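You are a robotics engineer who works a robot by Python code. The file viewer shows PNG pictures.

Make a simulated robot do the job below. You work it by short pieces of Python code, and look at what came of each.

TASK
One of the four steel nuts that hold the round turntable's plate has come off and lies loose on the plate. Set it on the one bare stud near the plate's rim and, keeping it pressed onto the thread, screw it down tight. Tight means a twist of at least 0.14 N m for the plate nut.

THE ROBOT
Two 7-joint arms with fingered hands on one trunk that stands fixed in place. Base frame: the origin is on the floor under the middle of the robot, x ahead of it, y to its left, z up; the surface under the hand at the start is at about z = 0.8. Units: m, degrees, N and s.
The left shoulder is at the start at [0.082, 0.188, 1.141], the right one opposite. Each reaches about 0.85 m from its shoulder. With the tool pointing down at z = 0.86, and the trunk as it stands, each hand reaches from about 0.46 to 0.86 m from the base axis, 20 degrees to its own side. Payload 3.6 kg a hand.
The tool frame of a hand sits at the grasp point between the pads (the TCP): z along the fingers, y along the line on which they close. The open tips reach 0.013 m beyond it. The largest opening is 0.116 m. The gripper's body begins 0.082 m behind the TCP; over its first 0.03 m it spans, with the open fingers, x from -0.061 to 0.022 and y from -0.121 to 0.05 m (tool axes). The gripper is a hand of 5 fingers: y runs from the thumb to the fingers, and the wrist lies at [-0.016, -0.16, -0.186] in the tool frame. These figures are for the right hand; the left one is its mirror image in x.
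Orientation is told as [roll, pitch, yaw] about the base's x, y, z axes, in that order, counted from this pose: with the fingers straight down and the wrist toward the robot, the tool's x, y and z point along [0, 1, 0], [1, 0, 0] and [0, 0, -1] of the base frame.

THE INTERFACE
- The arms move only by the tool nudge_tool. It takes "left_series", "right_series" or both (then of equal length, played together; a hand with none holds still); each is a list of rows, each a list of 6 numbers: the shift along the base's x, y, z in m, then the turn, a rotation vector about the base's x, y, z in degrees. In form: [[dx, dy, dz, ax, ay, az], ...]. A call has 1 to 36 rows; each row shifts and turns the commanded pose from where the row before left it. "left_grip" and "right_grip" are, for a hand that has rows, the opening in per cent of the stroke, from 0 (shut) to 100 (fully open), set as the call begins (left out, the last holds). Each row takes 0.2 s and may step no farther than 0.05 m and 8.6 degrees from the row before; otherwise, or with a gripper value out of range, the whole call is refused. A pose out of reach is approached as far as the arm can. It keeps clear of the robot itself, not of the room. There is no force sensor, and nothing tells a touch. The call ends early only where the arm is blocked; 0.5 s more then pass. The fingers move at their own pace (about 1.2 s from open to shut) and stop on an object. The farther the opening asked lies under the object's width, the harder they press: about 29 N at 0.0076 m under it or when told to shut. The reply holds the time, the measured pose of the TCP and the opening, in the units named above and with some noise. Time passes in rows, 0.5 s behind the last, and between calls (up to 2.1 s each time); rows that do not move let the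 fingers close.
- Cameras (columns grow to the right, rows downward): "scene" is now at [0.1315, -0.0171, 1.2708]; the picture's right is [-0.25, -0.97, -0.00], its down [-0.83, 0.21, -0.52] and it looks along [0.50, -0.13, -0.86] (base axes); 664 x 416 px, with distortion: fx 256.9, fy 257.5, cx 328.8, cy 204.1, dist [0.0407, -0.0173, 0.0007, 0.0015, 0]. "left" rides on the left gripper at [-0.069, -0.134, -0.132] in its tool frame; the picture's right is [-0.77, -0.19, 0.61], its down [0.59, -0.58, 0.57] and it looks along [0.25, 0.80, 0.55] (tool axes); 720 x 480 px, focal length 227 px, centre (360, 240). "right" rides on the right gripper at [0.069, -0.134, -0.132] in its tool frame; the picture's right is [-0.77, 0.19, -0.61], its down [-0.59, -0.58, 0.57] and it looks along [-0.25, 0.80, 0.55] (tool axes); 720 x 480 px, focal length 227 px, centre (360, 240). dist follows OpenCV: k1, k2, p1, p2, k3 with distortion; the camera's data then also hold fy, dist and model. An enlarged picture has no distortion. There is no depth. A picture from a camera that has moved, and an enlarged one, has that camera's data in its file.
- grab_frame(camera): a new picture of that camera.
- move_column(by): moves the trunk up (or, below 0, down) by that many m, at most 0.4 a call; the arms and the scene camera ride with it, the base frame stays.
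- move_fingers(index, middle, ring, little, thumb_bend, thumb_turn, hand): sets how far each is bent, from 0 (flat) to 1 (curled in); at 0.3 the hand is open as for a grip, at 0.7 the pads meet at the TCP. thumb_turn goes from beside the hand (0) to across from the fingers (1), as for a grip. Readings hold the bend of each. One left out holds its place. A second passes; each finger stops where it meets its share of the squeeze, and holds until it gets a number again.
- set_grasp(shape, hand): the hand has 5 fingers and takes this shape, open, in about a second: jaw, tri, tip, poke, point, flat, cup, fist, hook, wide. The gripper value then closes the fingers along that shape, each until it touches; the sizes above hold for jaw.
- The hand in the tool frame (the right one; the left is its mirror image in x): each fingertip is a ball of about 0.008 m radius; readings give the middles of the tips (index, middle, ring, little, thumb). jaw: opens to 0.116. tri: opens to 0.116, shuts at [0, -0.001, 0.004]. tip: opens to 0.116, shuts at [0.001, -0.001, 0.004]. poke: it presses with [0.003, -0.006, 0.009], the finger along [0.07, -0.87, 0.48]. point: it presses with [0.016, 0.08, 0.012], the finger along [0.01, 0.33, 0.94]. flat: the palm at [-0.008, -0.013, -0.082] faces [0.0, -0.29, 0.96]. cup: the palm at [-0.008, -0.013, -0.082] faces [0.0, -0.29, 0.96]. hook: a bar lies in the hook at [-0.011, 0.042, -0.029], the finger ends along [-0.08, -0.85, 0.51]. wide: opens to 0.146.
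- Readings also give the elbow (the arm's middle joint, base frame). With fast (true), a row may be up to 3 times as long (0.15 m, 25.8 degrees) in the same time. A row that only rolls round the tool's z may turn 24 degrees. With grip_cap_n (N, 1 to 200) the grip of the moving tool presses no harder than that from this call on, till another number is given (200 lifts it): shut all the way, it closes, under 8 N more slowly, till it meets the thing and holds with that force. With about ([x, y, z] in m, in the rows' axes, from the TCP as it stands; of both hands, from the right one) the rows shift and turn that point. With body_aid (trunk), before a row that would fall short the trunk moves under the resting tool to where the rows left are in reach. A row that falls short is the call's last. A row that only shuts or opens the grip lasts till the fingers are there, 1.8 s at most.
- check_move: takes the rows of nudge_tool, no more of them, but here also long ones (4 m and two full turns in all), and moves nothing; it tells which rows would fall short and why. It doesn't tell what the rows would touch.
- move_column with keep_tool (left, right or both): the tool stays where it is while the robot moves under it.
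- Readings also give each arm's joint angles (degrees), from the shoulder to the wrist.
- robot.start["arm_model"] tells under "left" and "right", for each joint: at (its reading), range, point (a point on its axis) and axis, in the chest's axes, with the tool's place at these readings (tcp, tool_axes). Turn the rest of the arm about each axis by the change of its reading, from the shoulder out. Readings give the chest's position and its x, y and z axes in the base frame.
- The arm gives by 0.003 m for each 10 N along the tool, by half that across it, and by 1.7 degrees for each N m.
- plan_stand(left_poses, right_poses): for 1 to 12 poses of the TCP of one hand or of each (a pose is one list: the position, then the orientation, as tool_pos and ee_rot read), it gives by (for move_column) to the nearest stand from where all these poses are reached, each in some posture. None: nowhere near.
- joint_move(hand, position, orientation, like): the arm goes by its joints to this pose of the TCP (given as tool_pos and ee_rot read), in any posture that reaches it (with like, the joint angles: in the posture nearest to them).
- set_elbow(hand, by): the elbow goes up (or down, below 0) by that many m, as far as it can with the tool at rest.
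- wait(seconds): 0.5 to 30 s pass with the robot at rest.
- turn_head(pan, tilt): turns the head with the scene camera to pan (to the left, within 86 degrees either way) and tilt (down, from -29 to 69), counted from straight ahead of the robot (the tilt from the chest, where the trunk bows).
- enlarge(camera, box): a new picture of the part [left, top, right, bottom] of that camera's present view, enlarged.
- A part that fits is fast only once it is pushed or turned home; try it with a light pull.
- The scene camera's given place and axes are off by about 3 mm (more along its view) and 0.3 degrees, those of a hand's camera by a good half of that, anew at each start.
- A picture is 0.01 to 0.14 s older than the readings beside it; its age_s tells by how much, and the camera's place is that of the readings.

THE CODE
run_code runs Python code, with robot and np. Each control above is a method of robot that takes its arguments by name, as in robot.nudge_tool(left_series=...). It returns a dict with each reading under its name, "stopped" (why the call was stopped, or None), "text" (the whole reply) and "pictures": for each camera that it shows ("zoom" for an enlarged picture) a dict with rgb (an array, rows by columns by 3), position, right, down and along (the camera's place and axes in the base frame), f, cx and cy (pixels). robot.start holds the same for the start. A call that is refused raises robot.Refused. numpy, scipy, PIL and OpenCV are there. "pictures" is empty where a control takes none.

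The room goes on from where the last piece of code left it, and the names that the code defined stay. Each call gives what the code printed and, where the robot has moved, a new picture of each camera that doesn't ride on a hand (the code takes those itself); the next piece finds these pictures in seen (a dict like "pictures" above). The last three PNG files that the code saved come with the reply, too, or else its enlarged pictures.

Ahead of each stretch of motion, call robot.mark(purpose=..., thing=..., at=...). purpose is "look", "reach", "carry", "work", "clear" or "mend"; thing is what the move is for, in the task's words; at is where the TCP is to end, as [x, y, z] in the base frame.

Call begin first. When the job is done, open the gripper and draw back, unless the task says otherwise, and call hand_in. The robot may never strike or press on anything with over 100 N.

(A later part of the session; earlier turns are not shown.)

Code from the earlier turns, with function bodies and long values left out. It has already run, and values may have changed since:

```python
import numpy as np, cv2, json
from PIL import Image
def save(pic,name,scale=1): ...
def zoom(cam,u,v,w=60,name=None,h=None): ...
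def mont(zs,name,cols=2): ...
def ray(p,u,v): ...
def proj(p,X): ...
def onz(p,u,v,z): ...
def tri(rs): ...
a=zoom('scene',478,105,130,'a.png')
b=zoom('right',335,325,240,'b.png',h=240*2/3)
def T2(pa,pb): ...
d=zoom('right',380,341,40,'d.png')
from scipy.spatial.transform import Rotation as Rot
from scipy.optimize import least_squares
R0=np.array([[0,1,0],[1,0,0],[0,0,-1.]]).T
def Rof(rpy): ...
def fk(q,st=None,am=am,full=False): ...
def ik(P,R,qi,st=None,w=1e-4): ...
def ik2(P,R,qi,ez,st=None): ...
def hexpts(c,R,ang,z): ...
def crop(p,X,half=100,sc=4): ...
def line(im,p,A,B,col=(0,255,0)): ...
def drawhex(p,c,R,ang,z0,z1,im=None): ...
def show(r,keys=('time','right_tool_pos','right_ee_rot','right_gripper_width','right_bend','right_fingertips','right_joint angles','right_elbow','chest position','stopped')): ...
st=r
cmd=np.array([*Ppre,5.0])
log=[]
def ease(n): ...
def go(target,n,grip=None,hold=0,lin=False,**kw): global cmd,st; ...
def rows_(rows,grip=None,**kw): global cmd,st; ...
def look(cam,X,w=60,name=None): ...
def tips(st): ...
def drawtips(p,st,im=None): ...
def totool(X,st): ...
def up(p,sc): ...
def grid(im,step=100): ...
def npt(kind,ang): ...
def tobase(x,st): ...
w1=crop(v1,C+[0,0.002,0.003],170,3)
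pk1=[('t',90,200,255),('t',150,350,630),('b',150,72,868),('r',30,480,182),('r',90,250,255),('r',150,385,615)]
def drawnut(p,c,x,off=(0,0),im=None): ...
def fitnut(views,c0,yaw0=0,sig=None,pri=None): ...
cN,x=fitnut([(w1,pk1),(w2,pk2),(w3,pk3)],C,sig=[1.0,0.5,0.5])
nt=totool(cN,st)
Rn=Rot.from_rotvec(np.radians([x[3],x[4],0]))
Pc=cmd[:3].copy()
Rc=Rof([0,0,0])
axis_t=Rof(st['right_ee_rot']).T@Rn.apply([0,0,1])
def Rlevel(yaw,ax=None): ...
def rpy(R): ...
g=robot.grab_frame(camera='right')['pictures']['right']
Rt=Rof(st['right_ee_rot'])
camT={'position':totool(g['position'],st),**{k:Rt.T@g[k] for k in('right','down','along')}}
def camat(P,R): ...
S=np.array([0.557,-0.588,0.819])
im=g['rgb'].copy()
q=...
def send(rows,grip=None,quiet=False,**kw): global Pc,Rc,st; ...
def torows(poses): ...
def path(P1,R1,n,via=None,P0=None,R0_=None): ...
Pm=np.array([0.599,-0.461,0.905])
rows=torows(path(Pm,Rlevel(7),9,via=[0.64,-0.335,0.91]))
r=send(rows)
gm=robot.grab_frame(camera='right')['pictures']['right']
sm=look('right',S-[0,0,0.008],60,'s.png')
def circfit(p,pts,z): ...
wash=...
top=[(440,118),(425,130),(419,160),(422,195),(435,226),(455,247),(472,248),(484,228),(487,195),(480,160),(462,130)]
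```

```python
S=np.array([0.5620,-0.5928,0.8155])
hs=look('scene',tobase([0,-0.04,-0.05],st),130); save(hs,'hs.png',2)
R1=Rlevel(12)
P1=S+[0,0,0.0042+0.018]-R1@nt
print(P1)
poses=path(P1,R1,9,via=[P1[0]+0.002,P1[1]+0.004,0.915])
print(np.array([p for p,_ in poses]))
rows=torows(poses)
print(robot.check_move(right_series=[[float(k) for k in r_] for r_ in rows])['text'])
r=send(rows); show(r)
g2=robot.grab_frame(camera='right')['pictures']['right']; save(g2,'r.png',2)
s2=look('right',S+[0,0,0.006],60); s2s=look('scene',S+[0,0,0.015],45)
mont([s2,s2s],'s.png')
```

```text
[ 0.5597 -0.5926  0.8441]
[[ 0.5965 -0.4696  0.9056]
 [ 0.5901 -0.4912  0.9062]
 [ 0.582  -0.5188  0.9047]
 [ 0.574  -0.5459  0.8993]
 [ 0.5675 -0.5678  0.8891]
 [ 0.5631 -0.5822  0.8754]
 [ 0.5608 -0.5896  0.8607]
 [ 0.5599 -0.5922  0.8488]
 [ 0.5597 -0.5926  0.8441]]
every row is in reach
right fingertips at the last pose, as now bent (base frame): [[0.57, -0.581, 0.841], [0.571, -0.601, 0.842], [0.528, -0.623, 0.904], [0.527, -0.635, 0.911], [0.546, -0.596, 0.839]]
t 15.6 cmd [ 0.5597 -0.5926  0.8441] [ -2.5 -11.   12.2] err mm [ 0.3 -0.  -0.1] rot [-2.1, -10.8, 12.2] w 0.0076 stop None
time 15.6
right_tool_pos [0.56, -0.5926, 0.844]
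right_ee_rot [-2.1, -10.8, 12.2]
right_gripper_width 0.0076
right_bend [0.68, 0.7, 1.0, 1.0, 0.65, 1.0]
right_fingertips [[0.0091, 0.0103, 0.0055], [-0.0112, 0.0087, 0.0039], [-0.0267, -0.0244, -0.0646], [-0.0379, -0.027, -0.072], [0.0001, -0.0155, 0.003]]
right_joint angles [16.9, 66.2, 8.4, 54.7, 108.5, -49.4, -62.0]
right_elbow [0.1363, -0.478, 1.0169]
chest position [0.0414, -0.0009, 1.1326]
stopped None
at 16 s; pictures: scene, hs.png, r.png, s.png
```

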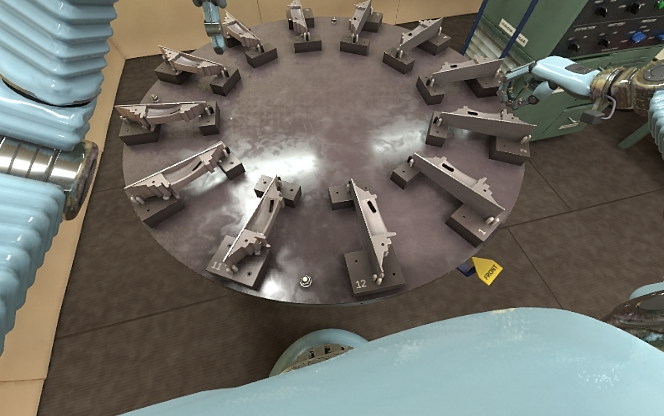

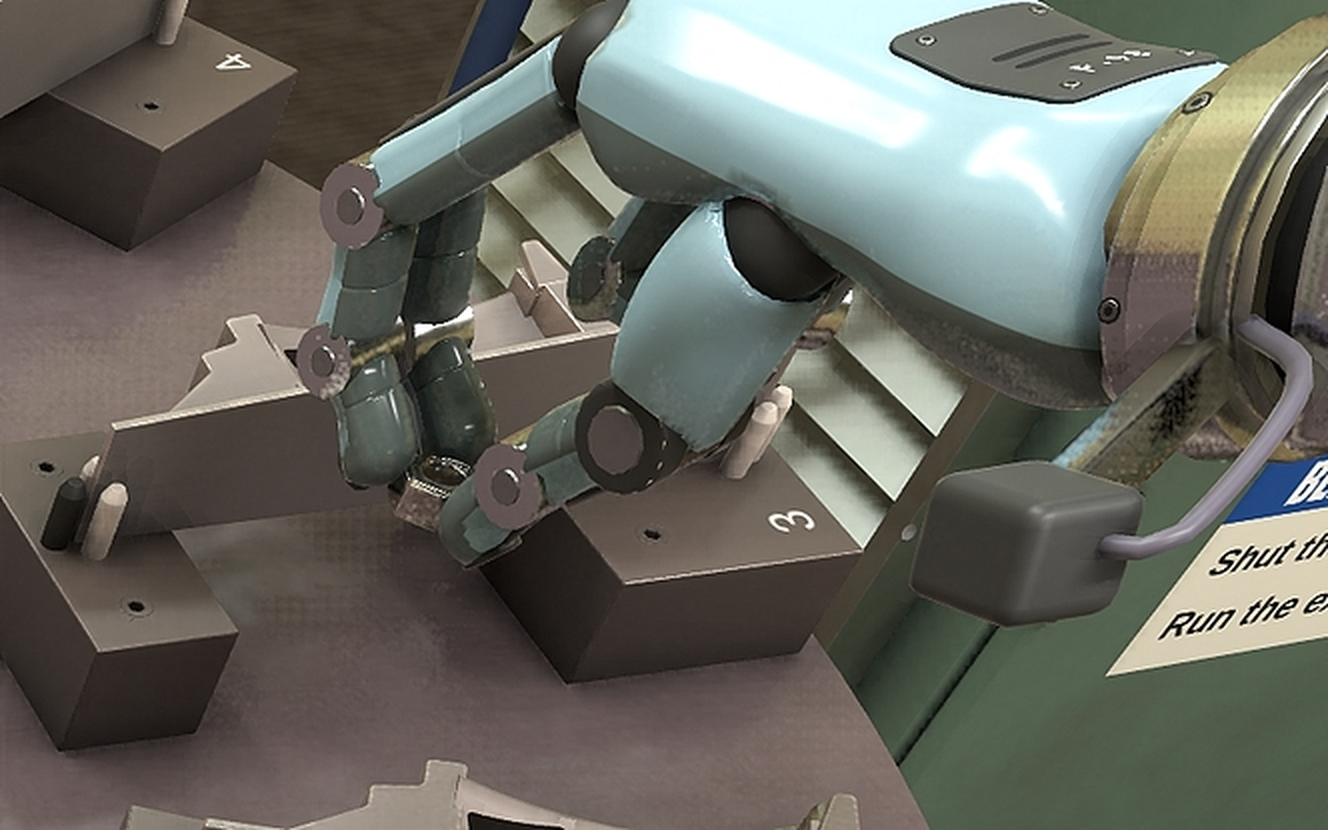

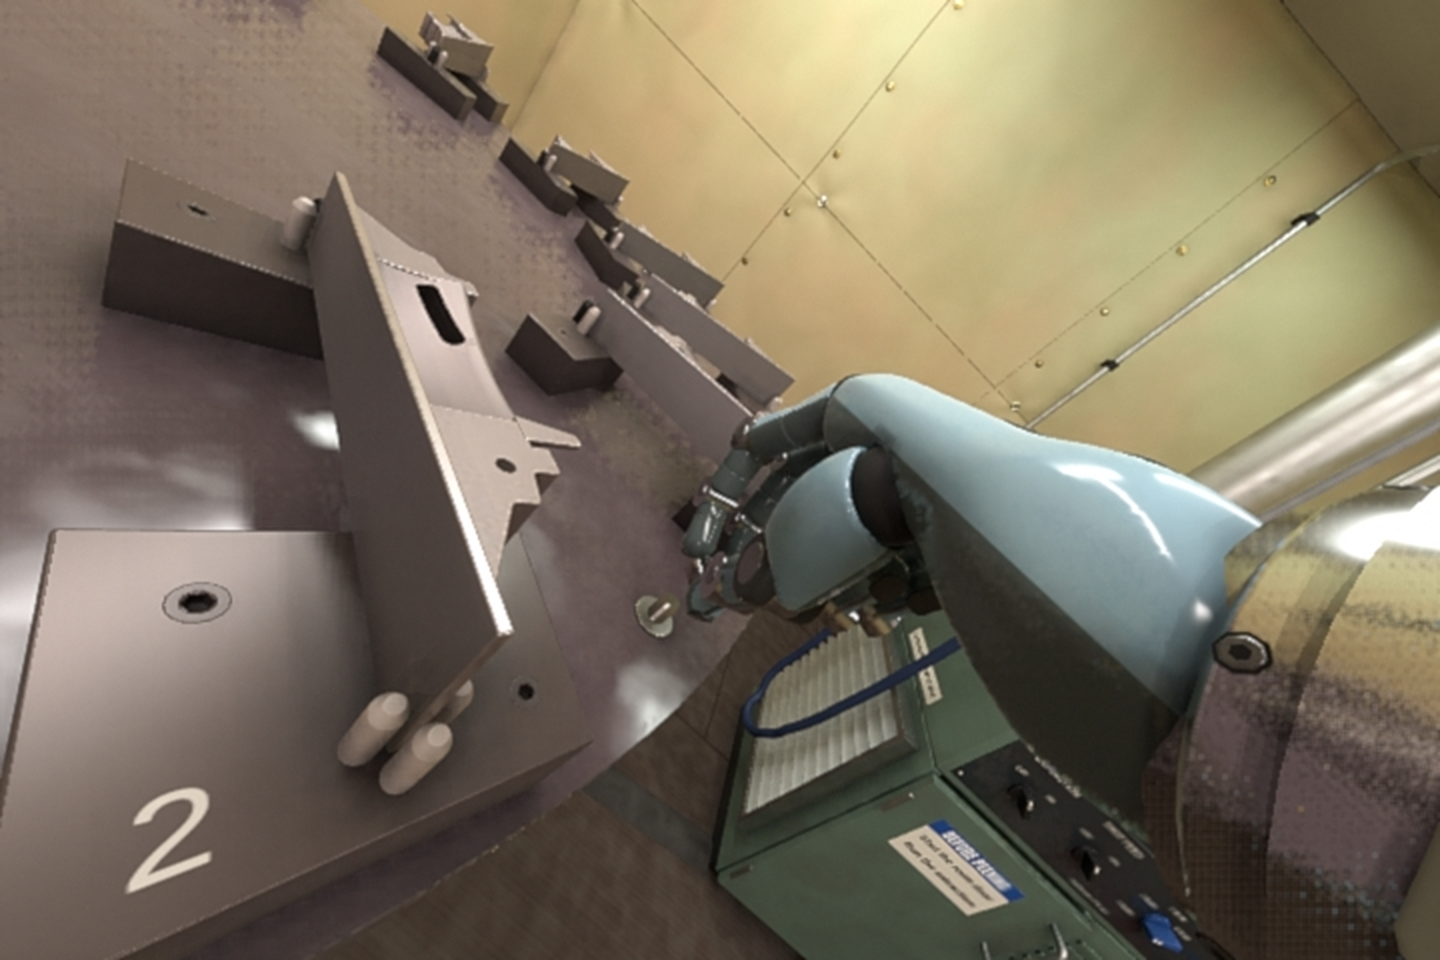

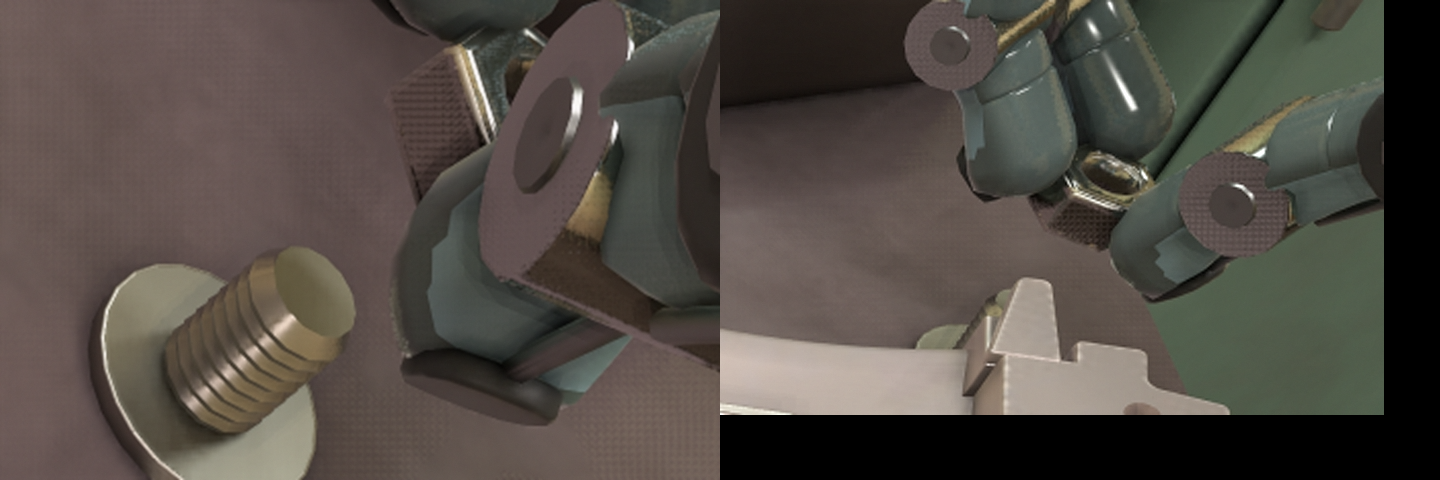

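```python
top2=[(297,247),(281,254),(275,275),(282,302),(300,325),(325,337),(345,333),(355,313),(350,287),(335,264),(315,250)]
wash2=[(155,265),(130,273),(110,297),(103,335),(107,375),(122,417),(150,456),(314,440),(314,415),(215,277),(187,266)]
for z in (0.802,0.803,0.804): print('washer',z,circfit(s2,wash2,z))
for z in (0.814,0.815,0.816,0.817): print('top',z,circfit(s2,top2,z),circfit(sm,top,z))
C=tobase(nt,st)
v1=look('right',C+[0,0.003,0.000],36);v3=look('scene',C+[0,0.0,0.0],30)
w1n=crop(v1,C+[0,0.003,0.0],170,3); w3n=crop(v3,C+[0,0.0,0.0],90,6)
Image.fromarray(grid(w1n['rgb'])).save('w1.png');Image.fromarray(grid(w3n['rgb'])).save('w3.png')
# old picks, mapped to the new picture as if the nut had not moved in the hand
im=w1n['rgb'].copy()
for kind,ang,u,v in pk1:
    xx=(u-w1['cx'])/w1['f'];yy=(v-w1['cy'])/w1['f']; cv2.circle(im,(int(w1n['cx']+xx*w1n['f']),int(w1n['cy']+yy*w1n['f'])),5,(0,255,0),-1)
Image.fromarray(im).save('m.png')
```

```text
washer 0.802 (array([ 0.5626, -0.5929,  0.0105]), np.float64(0.00024039497150254475))
washer 0.803 (array([ 0.5615, -0.5926,  0.0104]), np.float64(0.0002387290326960976))
washer 0.804 (array([ 0.5603, -0.5923,  0.0104]), np.float64(0.0002370630938796272))
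top 0.814 (array([ 0.5642, -0.5933,  0.0041]), np.float64(0.00017012430777517493)) (array([ 0.5631, -0.5944,  0.004 ]), np.float64(0.00013508561630516235))
top 0.815 (array([ 0.5629, -0.593 ,  0.004 ]), np.float64(0.00016883841089102448)) (array([ 0.5625, -0.5934,  0.004 ]), np.float64(0.00013438423756269736))
top 0.816 (array([ 0.5616, -0.5927,  0.004 ]), np.float64(0.0001675525140132899)) (array([ 0.5618, -0.5925,  0.004 ]), np.float64(0.0001336828588157186))
top 0.817 (array([ 0.5604, -0.5924,  0.004 ]), np.float64(0.00016626661713100253)) (array([ 0.5612, -0.5915,  0.0039]), np.float64(0.00013298148007292272))
at 16 s; pictures: w1.png, w3.png, m.png
```

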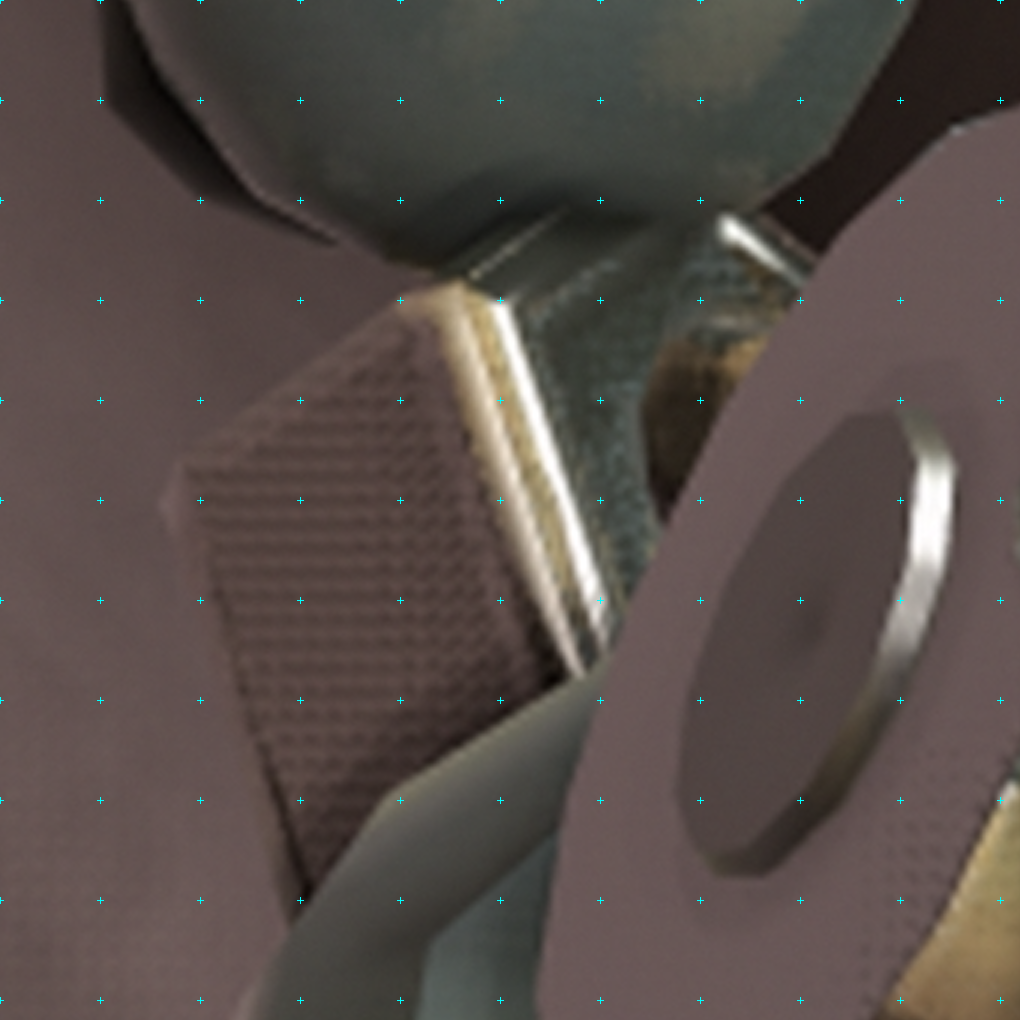

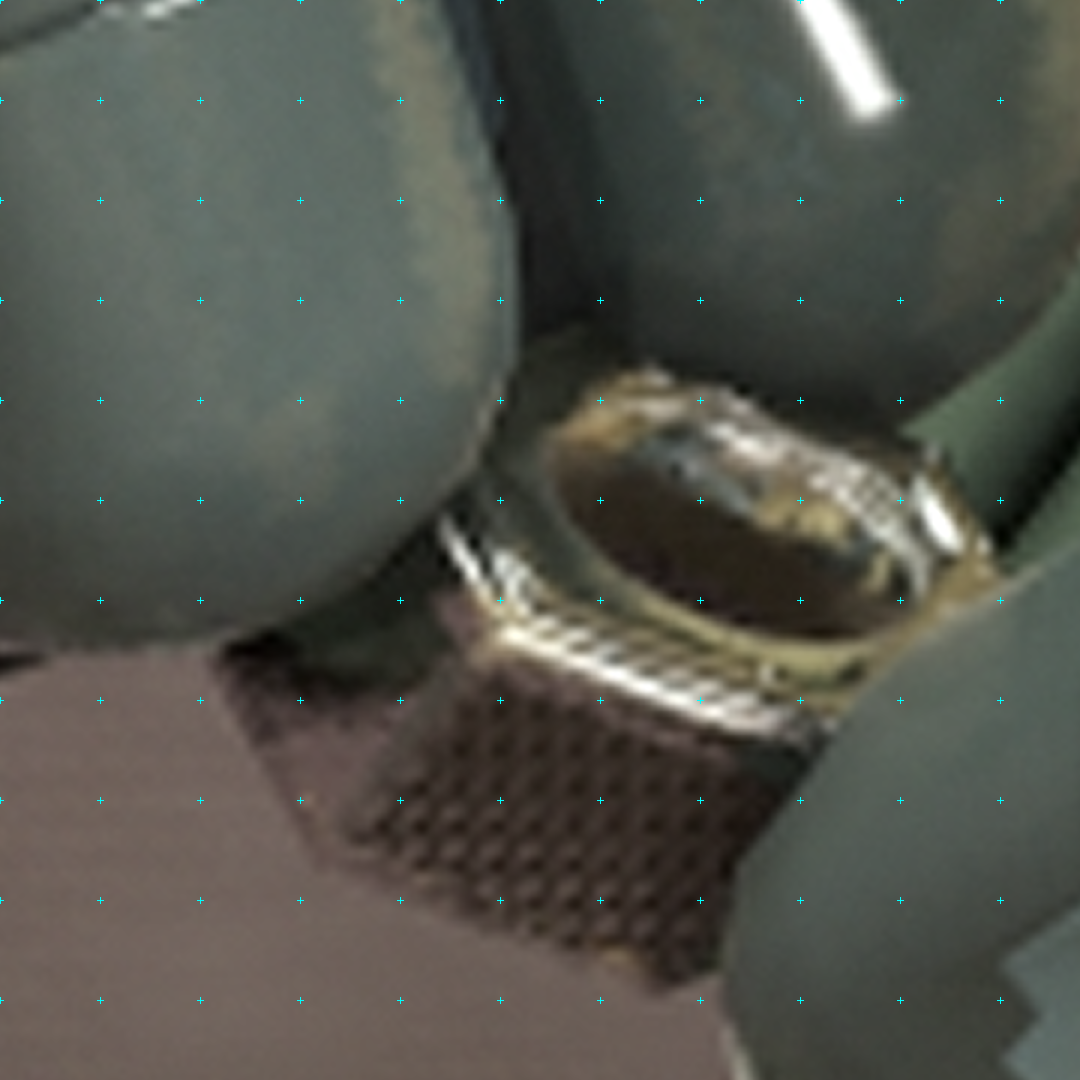

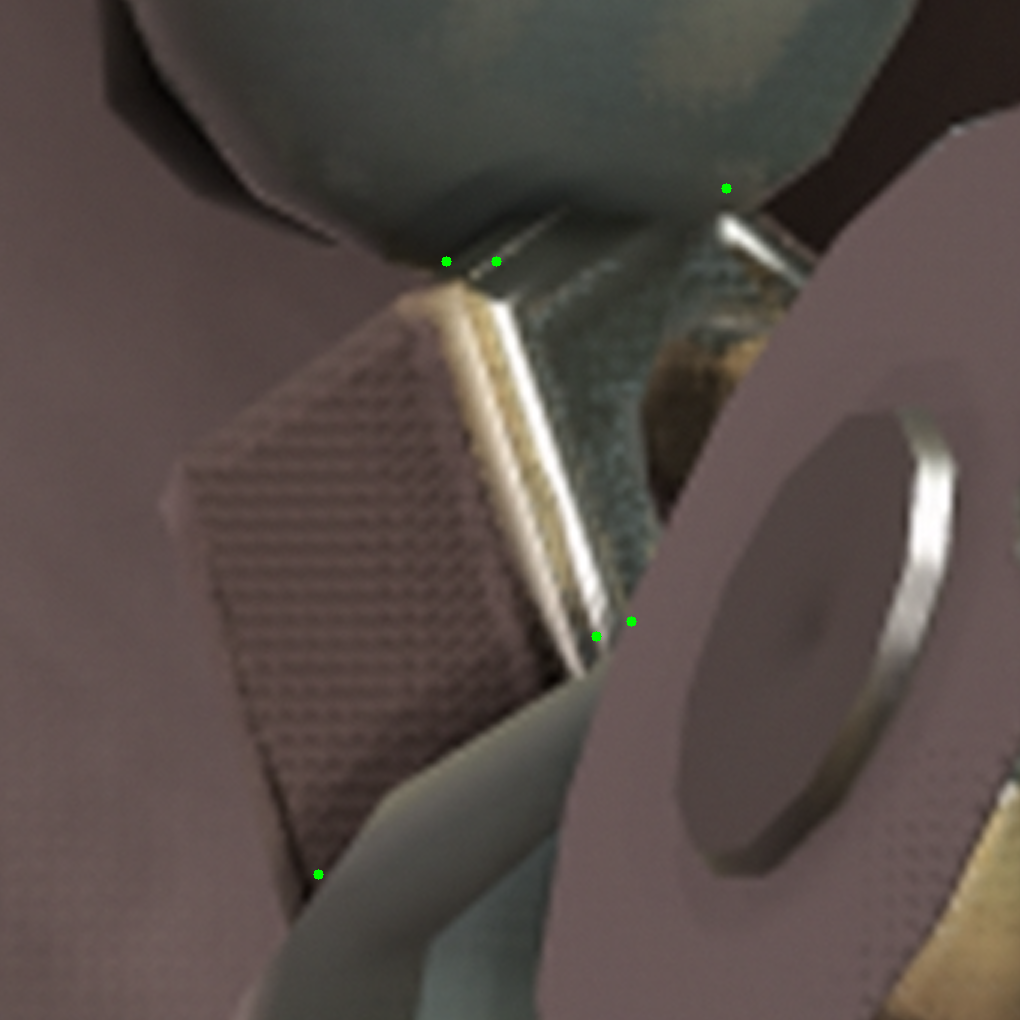

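```python
S=np.array([0.5620,-0.5928,0.8157]); ZW=0.8026
def drawstud(p,im=None,S_=None):
    S_=S if S_ is None else S_
    im=p['rgb'].copy() if im is None else im
    for R_,z in ((0.004,S_[2]),(0.005,S_[2]-0.0012),(0.005,ZW),(0.0104,ZW)):
        Cc=[np.array([S_[0]+R_*np.cos(t),S_[1]+R_*np.sin(t),z]) for t in np.linspace(0,2*np.pi,25)]
        for k in range(24): line(im,p,Cc[k],Cc[k+1],(255,255,0))
    return im
pk1n=[('t',90,440,290),('t',150,570,680),('b',90,168,485),('b',150,295,915),('r',30,722,215),('r',90,498,300)]
pk3n=[('t',90,485,655),('b',90,325,862),('b',30,210,650),('b',150,660,995),('r',90,520,615),('r',270,905,450)]
cN,x=fitnut([(w1n,pk1n),(w3n,pk3n)],C,yaw0=13,sig=[0.1,0.7]); print(totool(cN,st),cN-S)
ws=crop(s2s,S+[0,0,0.008],160,3)
wr=crop(s2,S+[0,0,0.008],240,2)
mont([drawstud(ws,drawnut(ws,cN,x)),drawstud(wr,drawnut(wr,cN,x))],'m.png')
```

```text
c [ 0.5603 -0.5933  0.8387] tilt x,y / yaw [ 3.2298  0.2117 13.9741] off [ 0.0129 -0.0067 -0.0029  2.8966 -0.0493 -0.0311] rms 1.1354577510752366
[-0.5 -0.4  0.4  2.3  0.   0.3  0.5  0.5 -2.2 -2.   0.1 -0.2  0.1 -0.1
 -0.4 -1.  -0.4  0.   0.5  0.4 -0.9 -0.9  0.3 -0.2  0.8  1.1 -0.   4.1
 -1.  -0.4]
[-0.0006 -0.0008  0.0052] [-0.0017 -0.0005  0.023 ]
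at 16 s; pictures: m.png
```

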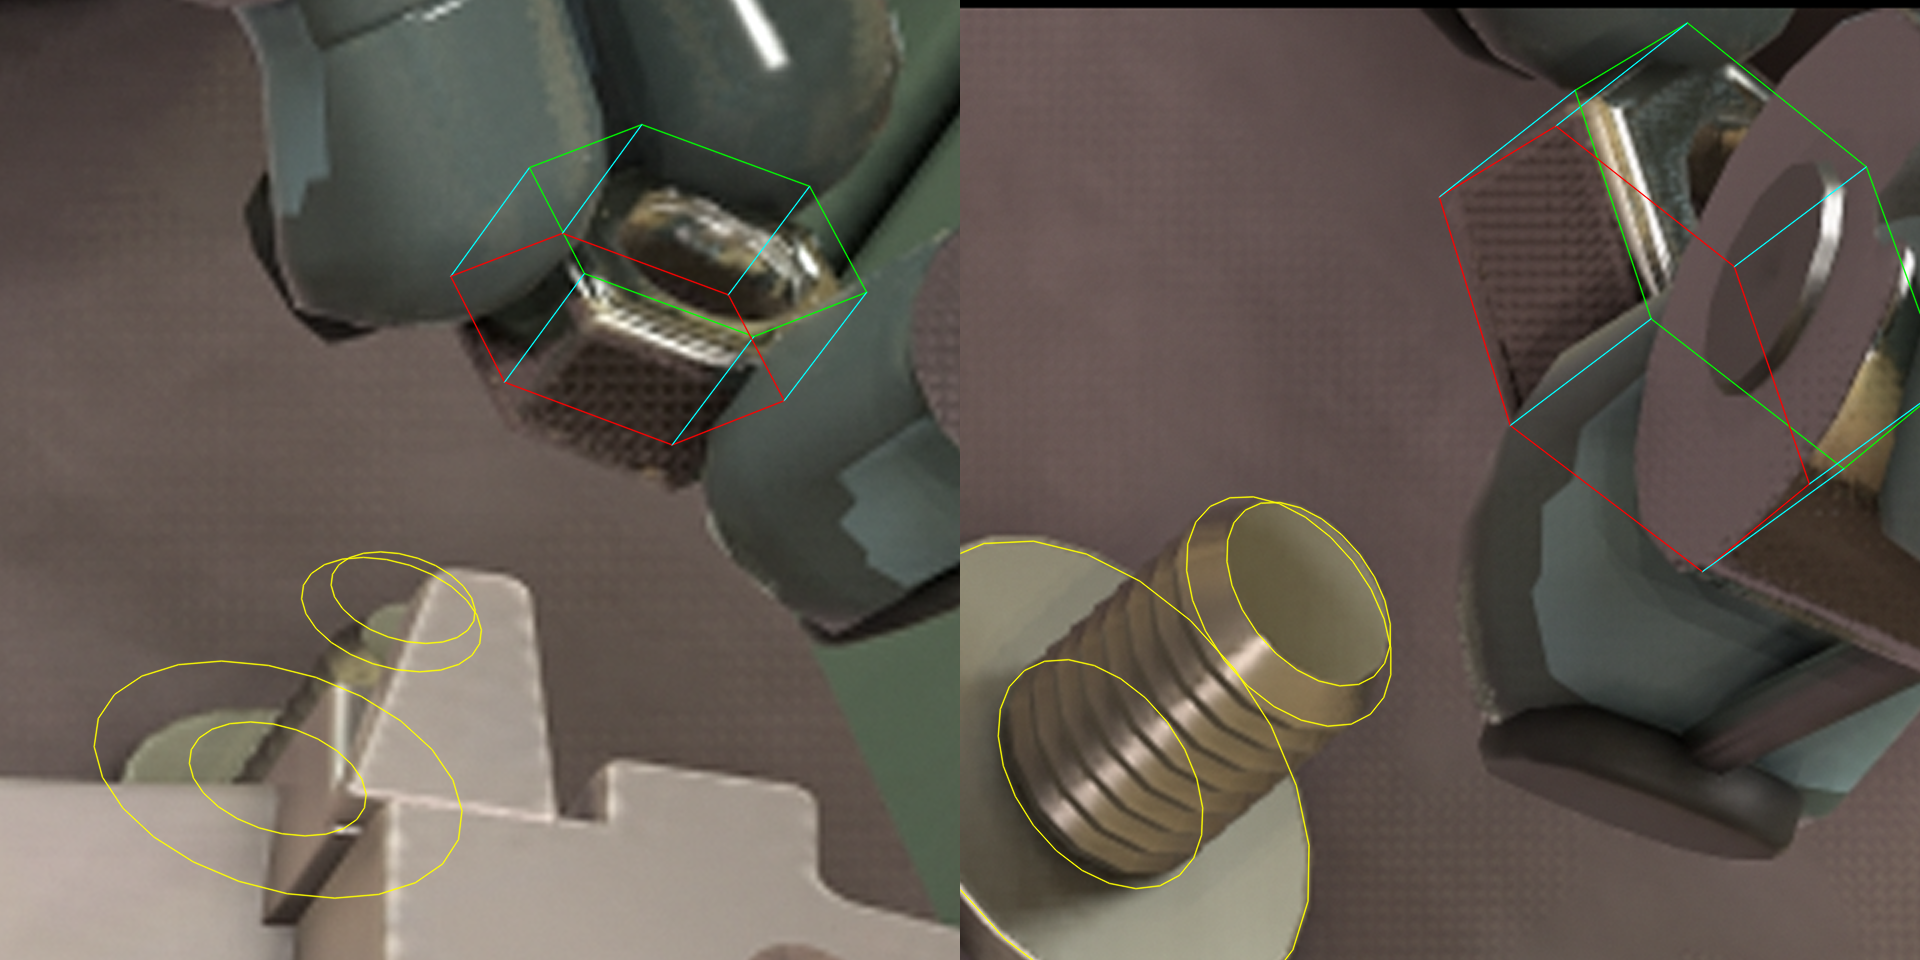

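```python
def fo(o):
    res=[]
    for pts,z,R_ in (([(125,780),(140,748),(165,725),(200,712),(240,709),(278,712)],ZW,0.0103),([(360,635),(368,615),(385,605),(408,603)],S[2],0.004)):
        for u,v in pts: res.append((np.linalg.norm(onz(ws,u-o[0],v-o[1],z)[:2]-S[:2])-R_)*1000)
    return res
s_=least_squares(fo,[25,50]); sc_=((S-ws['position'])@ws['along'])/ws['f']*1000; offS=s_.x*sc_; print(s_.x,offS,np.round(s_.fun,2))
cN,x=fitnut([(w1n,pk1n),(w3n,pk3n)],C,yaw0=13,sig=[0.1,0.15],pri=[np.zeros(2),offS]); print(totool(cN,st),cN-S)
mont([drawnut(w1n,cN,x,x[6:8]),drawnut(w3n,cN,x,x[8:10])],'m.png')
```

```text
[29.3167 48.7868] [1.7191 2.8608] [-0.01 -0.    0.2   0.26  0.11 -0.02 -0.02 -0.13 -0.15 -0.28]
c [ 0.5624 -0.5937  0.8373] tilt x,y / yaw [ 3.4237  0.6013 14.0141] off [ 0.0396 -0.0213  1.7093  2.9691 -0.0435 -0.0238] rms 0.8766011105632006
[-0.7 -0.2  0.2  2.3 -0.1  0.4  0.4  0.5 -2.5 -1.7 -0.1 -0.   0.4 -0.2
 -0.3 -1.3 -0.3 -0.2  0.4  0.4 -0.7 -1.1  0.3 -0.6  0.8  0.9 -0.1  0.7
 -0.9 -0.3]
[-0.0013  0.0008  0.0071] [ 0.0004 -0.0009  0.0216]
at 16 s; pictures: none, as the robot has not moved
```

```python
nt=totool(cN,st); axis_t=Rof(st['right_ee_rot']).T@Rot.from_rotvec(np.radians([x[3]-0.8,x[4]-0.3,0])).apply([0,0,1]); print(nt,axis_t)
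# orientation error of the arm at rest, kept as a small correction
R1=Rlevel(12); print(rpy(R1))
P1=S+[0,0,0.0042+0.002]-R1@nt
r=send(torows(path(P1,R1,4))); show(r)
C=tobase(nt,st); print(C-S)
def nutx(st,yaw):
    a_=Rof(st['right_ee_rot'])@axis_t; return np.array([0,0,0,np.degrees(-a_[1]),np.degrees(a_[0]),yaw])
s3=look('right',S+[0,0,0.002],50); s3s=look('scene',S+[0,0,0.004],30)
wr=crop(s3,S+[0,0,0.002],240,2); ws3=crop(s3s,S+[0,0,0.002],120,4)
mont([wr,ws3,drawstud(wr,drawnut(wr,C,nutx(st,14))),drawnut(ws3,C,nutx(st,14),offS)],'m.png')
```

```text
[-0.0013  0.0008  0.0071] [-0.0818  0.1827 -0.9798]
[ -4.7731 -10.5287  12.44  ]
t 16.7 cmd [ 0.5596 -0.5914  0.8286] [ -4.8 -10.5  12.4] err mm [-0.  -0.5  1.1] rot [-4.6, -10.6, 12.2] w 0.0069 stop None
time 16.7
right_tool_pos [0.5596, -0.5919, 0.8297]
right_ee_rot [-4.6, -10.6, 12.2]
right_gripper_width 0.0069
right_bend [0.68, 0.69, 1.0, 1.0, 0.66, 1.0]
right_fingertips [[0.0091, 0.0103, 0.0055], [-0.0109, 0.0088, 0.0047], [-0.0267, -0.0244, -0.0646], [-0.0379, -0.027, -0.072], [-0.0003, -0.0133, 0.0028]]
right_joint angles [15.4, 65.0, 8.2, 56.7, 106.8, -46.2, -62.4]
right_elbow [0.1305, -0.4724, 1.0045]
chest position [0.0411, -0.0006, 1.1327]
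stopped None
[-0.     -0.0005  0.0073]
at 17 s; pictures: scene, m.png
```

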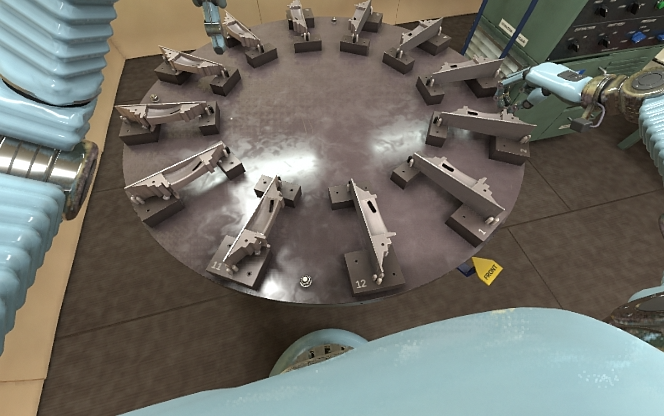

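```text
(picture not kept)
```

```python
s4=look('right',S+[0,0,0.008],44); s4s=look('scene',S+[0,0,0.006],30)
wr4=crop(s4,S+[0,0.002,0.005],235,2.2); ws4=crop(s4s,S+[0,0,0.004],100,5)
Image.fromarray(grid(wr4['rgb'])).save('w1.png');Image.fromarray(grid(ws4['rgb'])).save('w3.png')
print(s3['position'],s4['position'],s3['along'],s4['along'],tobase(camT['position'],st))
save(look('scene',S+[0,0,0.03],110),'m.png',2)
```

```text
[ 0.3922 -0.5465  0.9301] [ 0.3922 -0.5465  0.9301] [ 0.9213 -0.0973 -0.3764] [ 0.9213 -0.0973 -0.3764] [ 0.392  -0.5469  0.9285]
at 17 s; pictures: w1.png, w3.png, m.png
```

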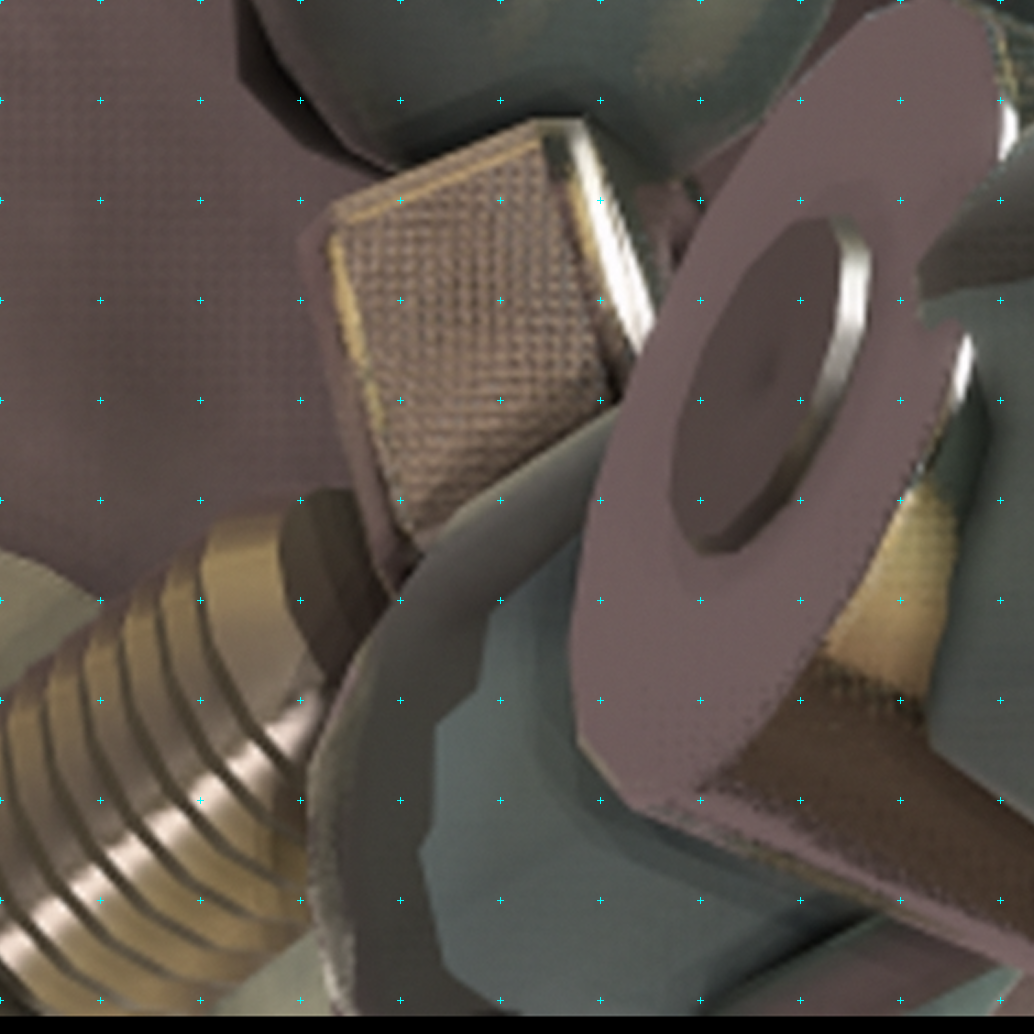

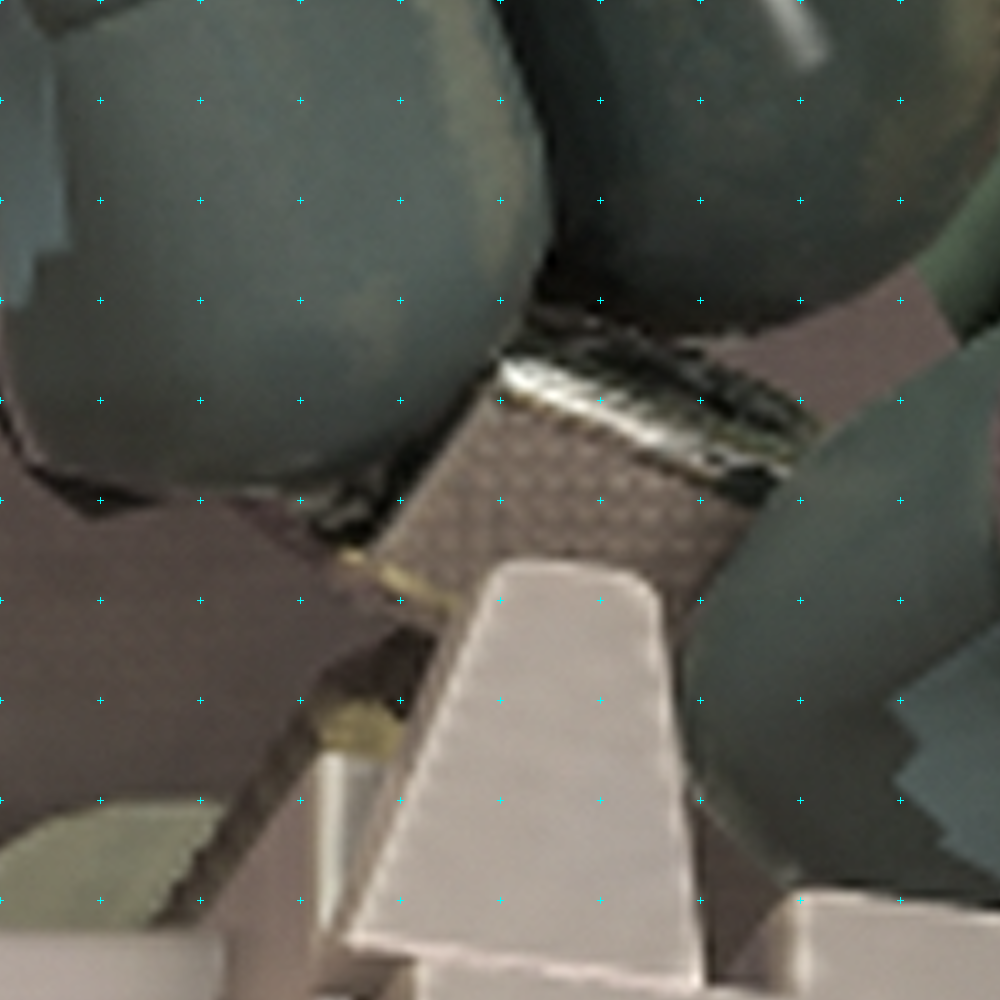

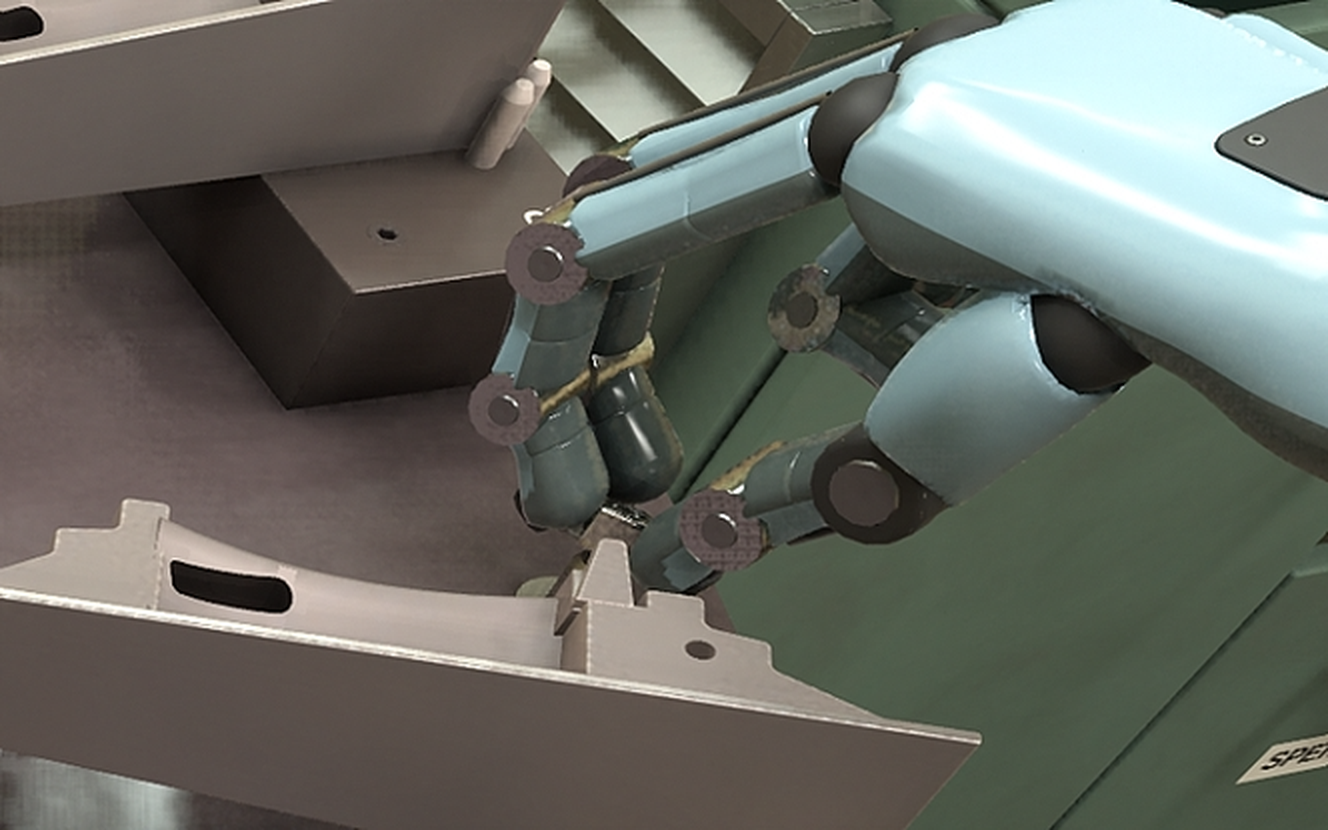

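```python
def studoff(p,items):
    def fo(o):
        res=[]
        for pts,z,R_ in items:
            for u,v in pts: res.append((np.linalg.norm(onz(p,u-o[0],v-o[1],z)[:2]-S[:2])-R_)*1000)
        return res
    s_=least_squares(fo,[-10.,-30.],loss='soft_l1',f_scale=0.2); sc_=((S-p['position'])@p['along'])/p['f']*1000; print(s_.x*sc_,np.round(s_.fun,2)); return s_.x*sc_
offR=studoff(wr,[([(365,360),(335,362),(310,385),(305,415),(318,470),(345,515)],S[2],0.004),([(0,395),(60,400),(110,420),(160,453),(0,850),(40,897),(100,937),(360,880),(352,920)],ZW,0.0104),([(22,620),(25,670),(60,740),(110,790),(165,812)],ZW,0.005)])
pk1b=[('t',90,540,125),('b',90,325,215),('b',150,412,560),('r',90,585,125),('t',150,625,440)]
pk3b=[('t',90,492,385),('b',90,350,560),('b',30,220,500),('r',90,510,362),('t',150,775,505)]
for y0 in (14,):
    cN,x=fitnut([(wr4,pk1b),(ws4,pk3b)],C,yaw0=y0,sig=[0.15,0.15],pri=[offR,offS]); print(totool(cN,st),cN-S)
mont([drawnut(wr4,cN,x,x[6:8]),drawnut(ws4,cN,x,x[8:10])],'m.png')
R=Rot.from_rotvec(np.radians([x[3],x[4],0])).as_matrix()@Rot.from_euler('z',x[5],degrees=True).as_matrix()
print(np.array([cN+R@npt('b',a_)-S for a_ in range(30,390,60)])*1000, (cN+R@[0,0,-0.0042]-S)*1000)
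print((tips(st)-S)*1000)
```

```text
[-1.0821 -1.4993] [-0.18 -0.11  0.06  0.15  0.24  0.23  0.05  0.1   0.04 -0.12  0.01  0.23
  0.02 -0.13  0.14 -0.54 -0.37 -0.31 -0.29 -0.37]
c [ 0.5637 -0.5932  0.8217] tilt x,y / yaw [21.2985 17.1206  9.2648] off [-1.1093 -1.489   1.7266  2.8365  0.0306 -0.1141] rms 0.8497807279915918
[ 0.7 -0.6 -1.  -0.1 -0.8 -1.3  0.2  1.7  1.7  0.5 -0.2  0.1 -1.2 -0.
  0.8  1.3  0.1 -1.   0.1  1.  -0.2 -0.5  0.1 -0.2  0.6 -1.4]
[-0.0015  0.0022  0.0087] [ 0.0017 -0.0004  0.006 ]
[[ 7.901   6.888   2.6509]
 [-0.3237  9.5114  6.3701]
 [-7.6069  3.5688  6.3346]
 [-6.6654 -4.9971  2.58  ]
 [ 1.5593 -7.6205 -1.1392]
 [ 8.8425 -1.678  -1.1038]] [0.5028 1.0886 2.2601]
[[  6.7889  11.7157   9.7886]
 [  9.1153  -8.1119  11.8731]
 [-33.2751 -27.7038  74.9094]
 [-35.0269 -38.8973  82.5644]
 [-14.5697  -2.2669   8.8337]]
at 17 s; pictures: none, as the robot has not moved
```

```python
robot.mark(purpose='mend',thing='plate nut',at=[float(k) for k in Pc+[-0.0006,-0.0005,-0.003]])
r=send([[-0.0003,-0.00025,-0.0005,0,0,0]]*2,grip_cap_n=4); show(r)
def views(name='m.png',dz=0.003):
    global vr,vs
    a_=look('right',S+[0,0,dz],56); b_=look('scene',S+[0,0,dz],30)
    vr=crop(a_,S+[0,0.001,dz],240,2); vs=crop(b_,S+[0,0,dz],120,4)
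    mont([grid(vr['rgb']),grid(vs['rgb'])],name)
views()
```

```text
t 17.6 cmd [ 0.559  -0.5919  0.8276] [ -4.8 -10.5  12.4] err mm [0.8 0.2 1.8] rot [-4.7, -10.7, 12.3] w 0.007 stop None
time 17.6
right_tool_pos [0.5598, -0.5917, 0.8294]
right_ee_rot [-4.7, -10.7, 12.3]
right_gripper_width 0.007
right_bend [0.68, 0.69, 1.0, 1.0, 0.65, 1.0]
right_fingertips [[0.0091, 0.0103, 0.0055], [-0.0086, 0.009, 0.0048], [-0.0267, -0.0244, -0.0646], [-0.0379, -0.027, -0.072], [-0.0005, -0.0144, 0.0027]]
right_joint angles [15.0, 65.0, 8.4, 57.1, 106.8, -46.0, -62.4]
right_elbow [0.1329, -0.4738, 1.0084]
chest position [0.0417, -0.001, 1.1326]
stopped None
at 18 s; pictures: scene, m.png
```

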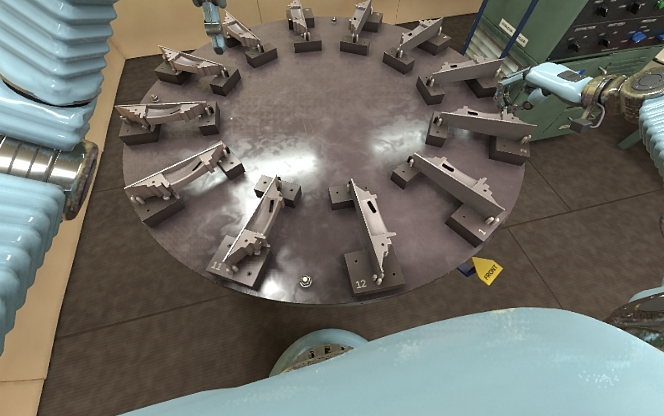

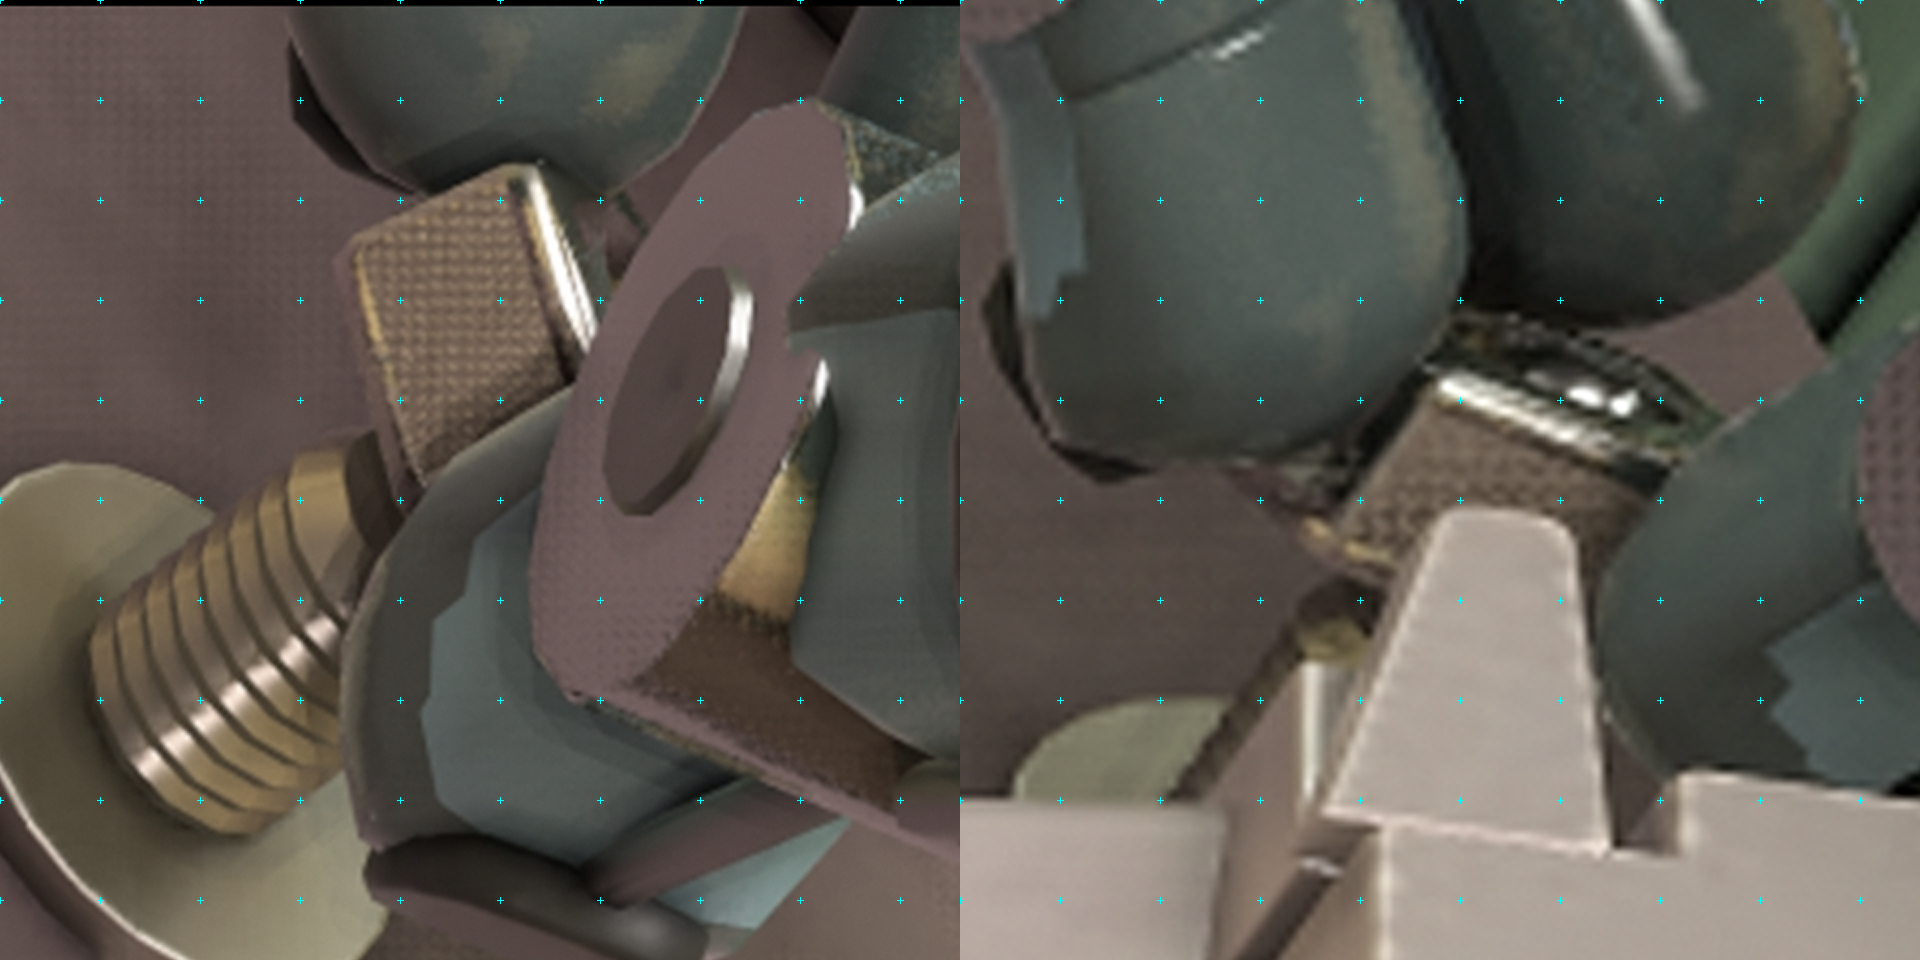

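```python
r=robot.move_fingers(middle=0.64,hand='right'); st=r; show(r); print((np.array(r['right_tool_pos'])-Pc)*1000)
views()
```

```text
time 18.7
right_tool_pos [0.5591, -0.592, 0.8276]
right_ee_rot [-4.5, -10.5, 12.2]
right_gripper_width 0.0087
right_bend [0.69, 0.65, 1.0, 1.0, 0.66, 1.0]
right_fingertips [[0.0089, 0.0088, 0.0048], [-0.0089, 0.0152, 0.0047], [-0.0257, -0.0248, -0.0637], [-0.0378, -0.0276, -0.0713], [0.0004, -0.0131, 0.0025]]
right_joint angles [15.1, 64.9, 8.3, 56.8, 106.8, -46.2, -62.5]
right_elbow [0.1305, -0.473, 1.0039]
chest position [0.0413, -0.0009, 1.1326]
stopped None
[ 0.0948 -0.1409  0.0369]
at 19 s; pictures: scene, m.png
```

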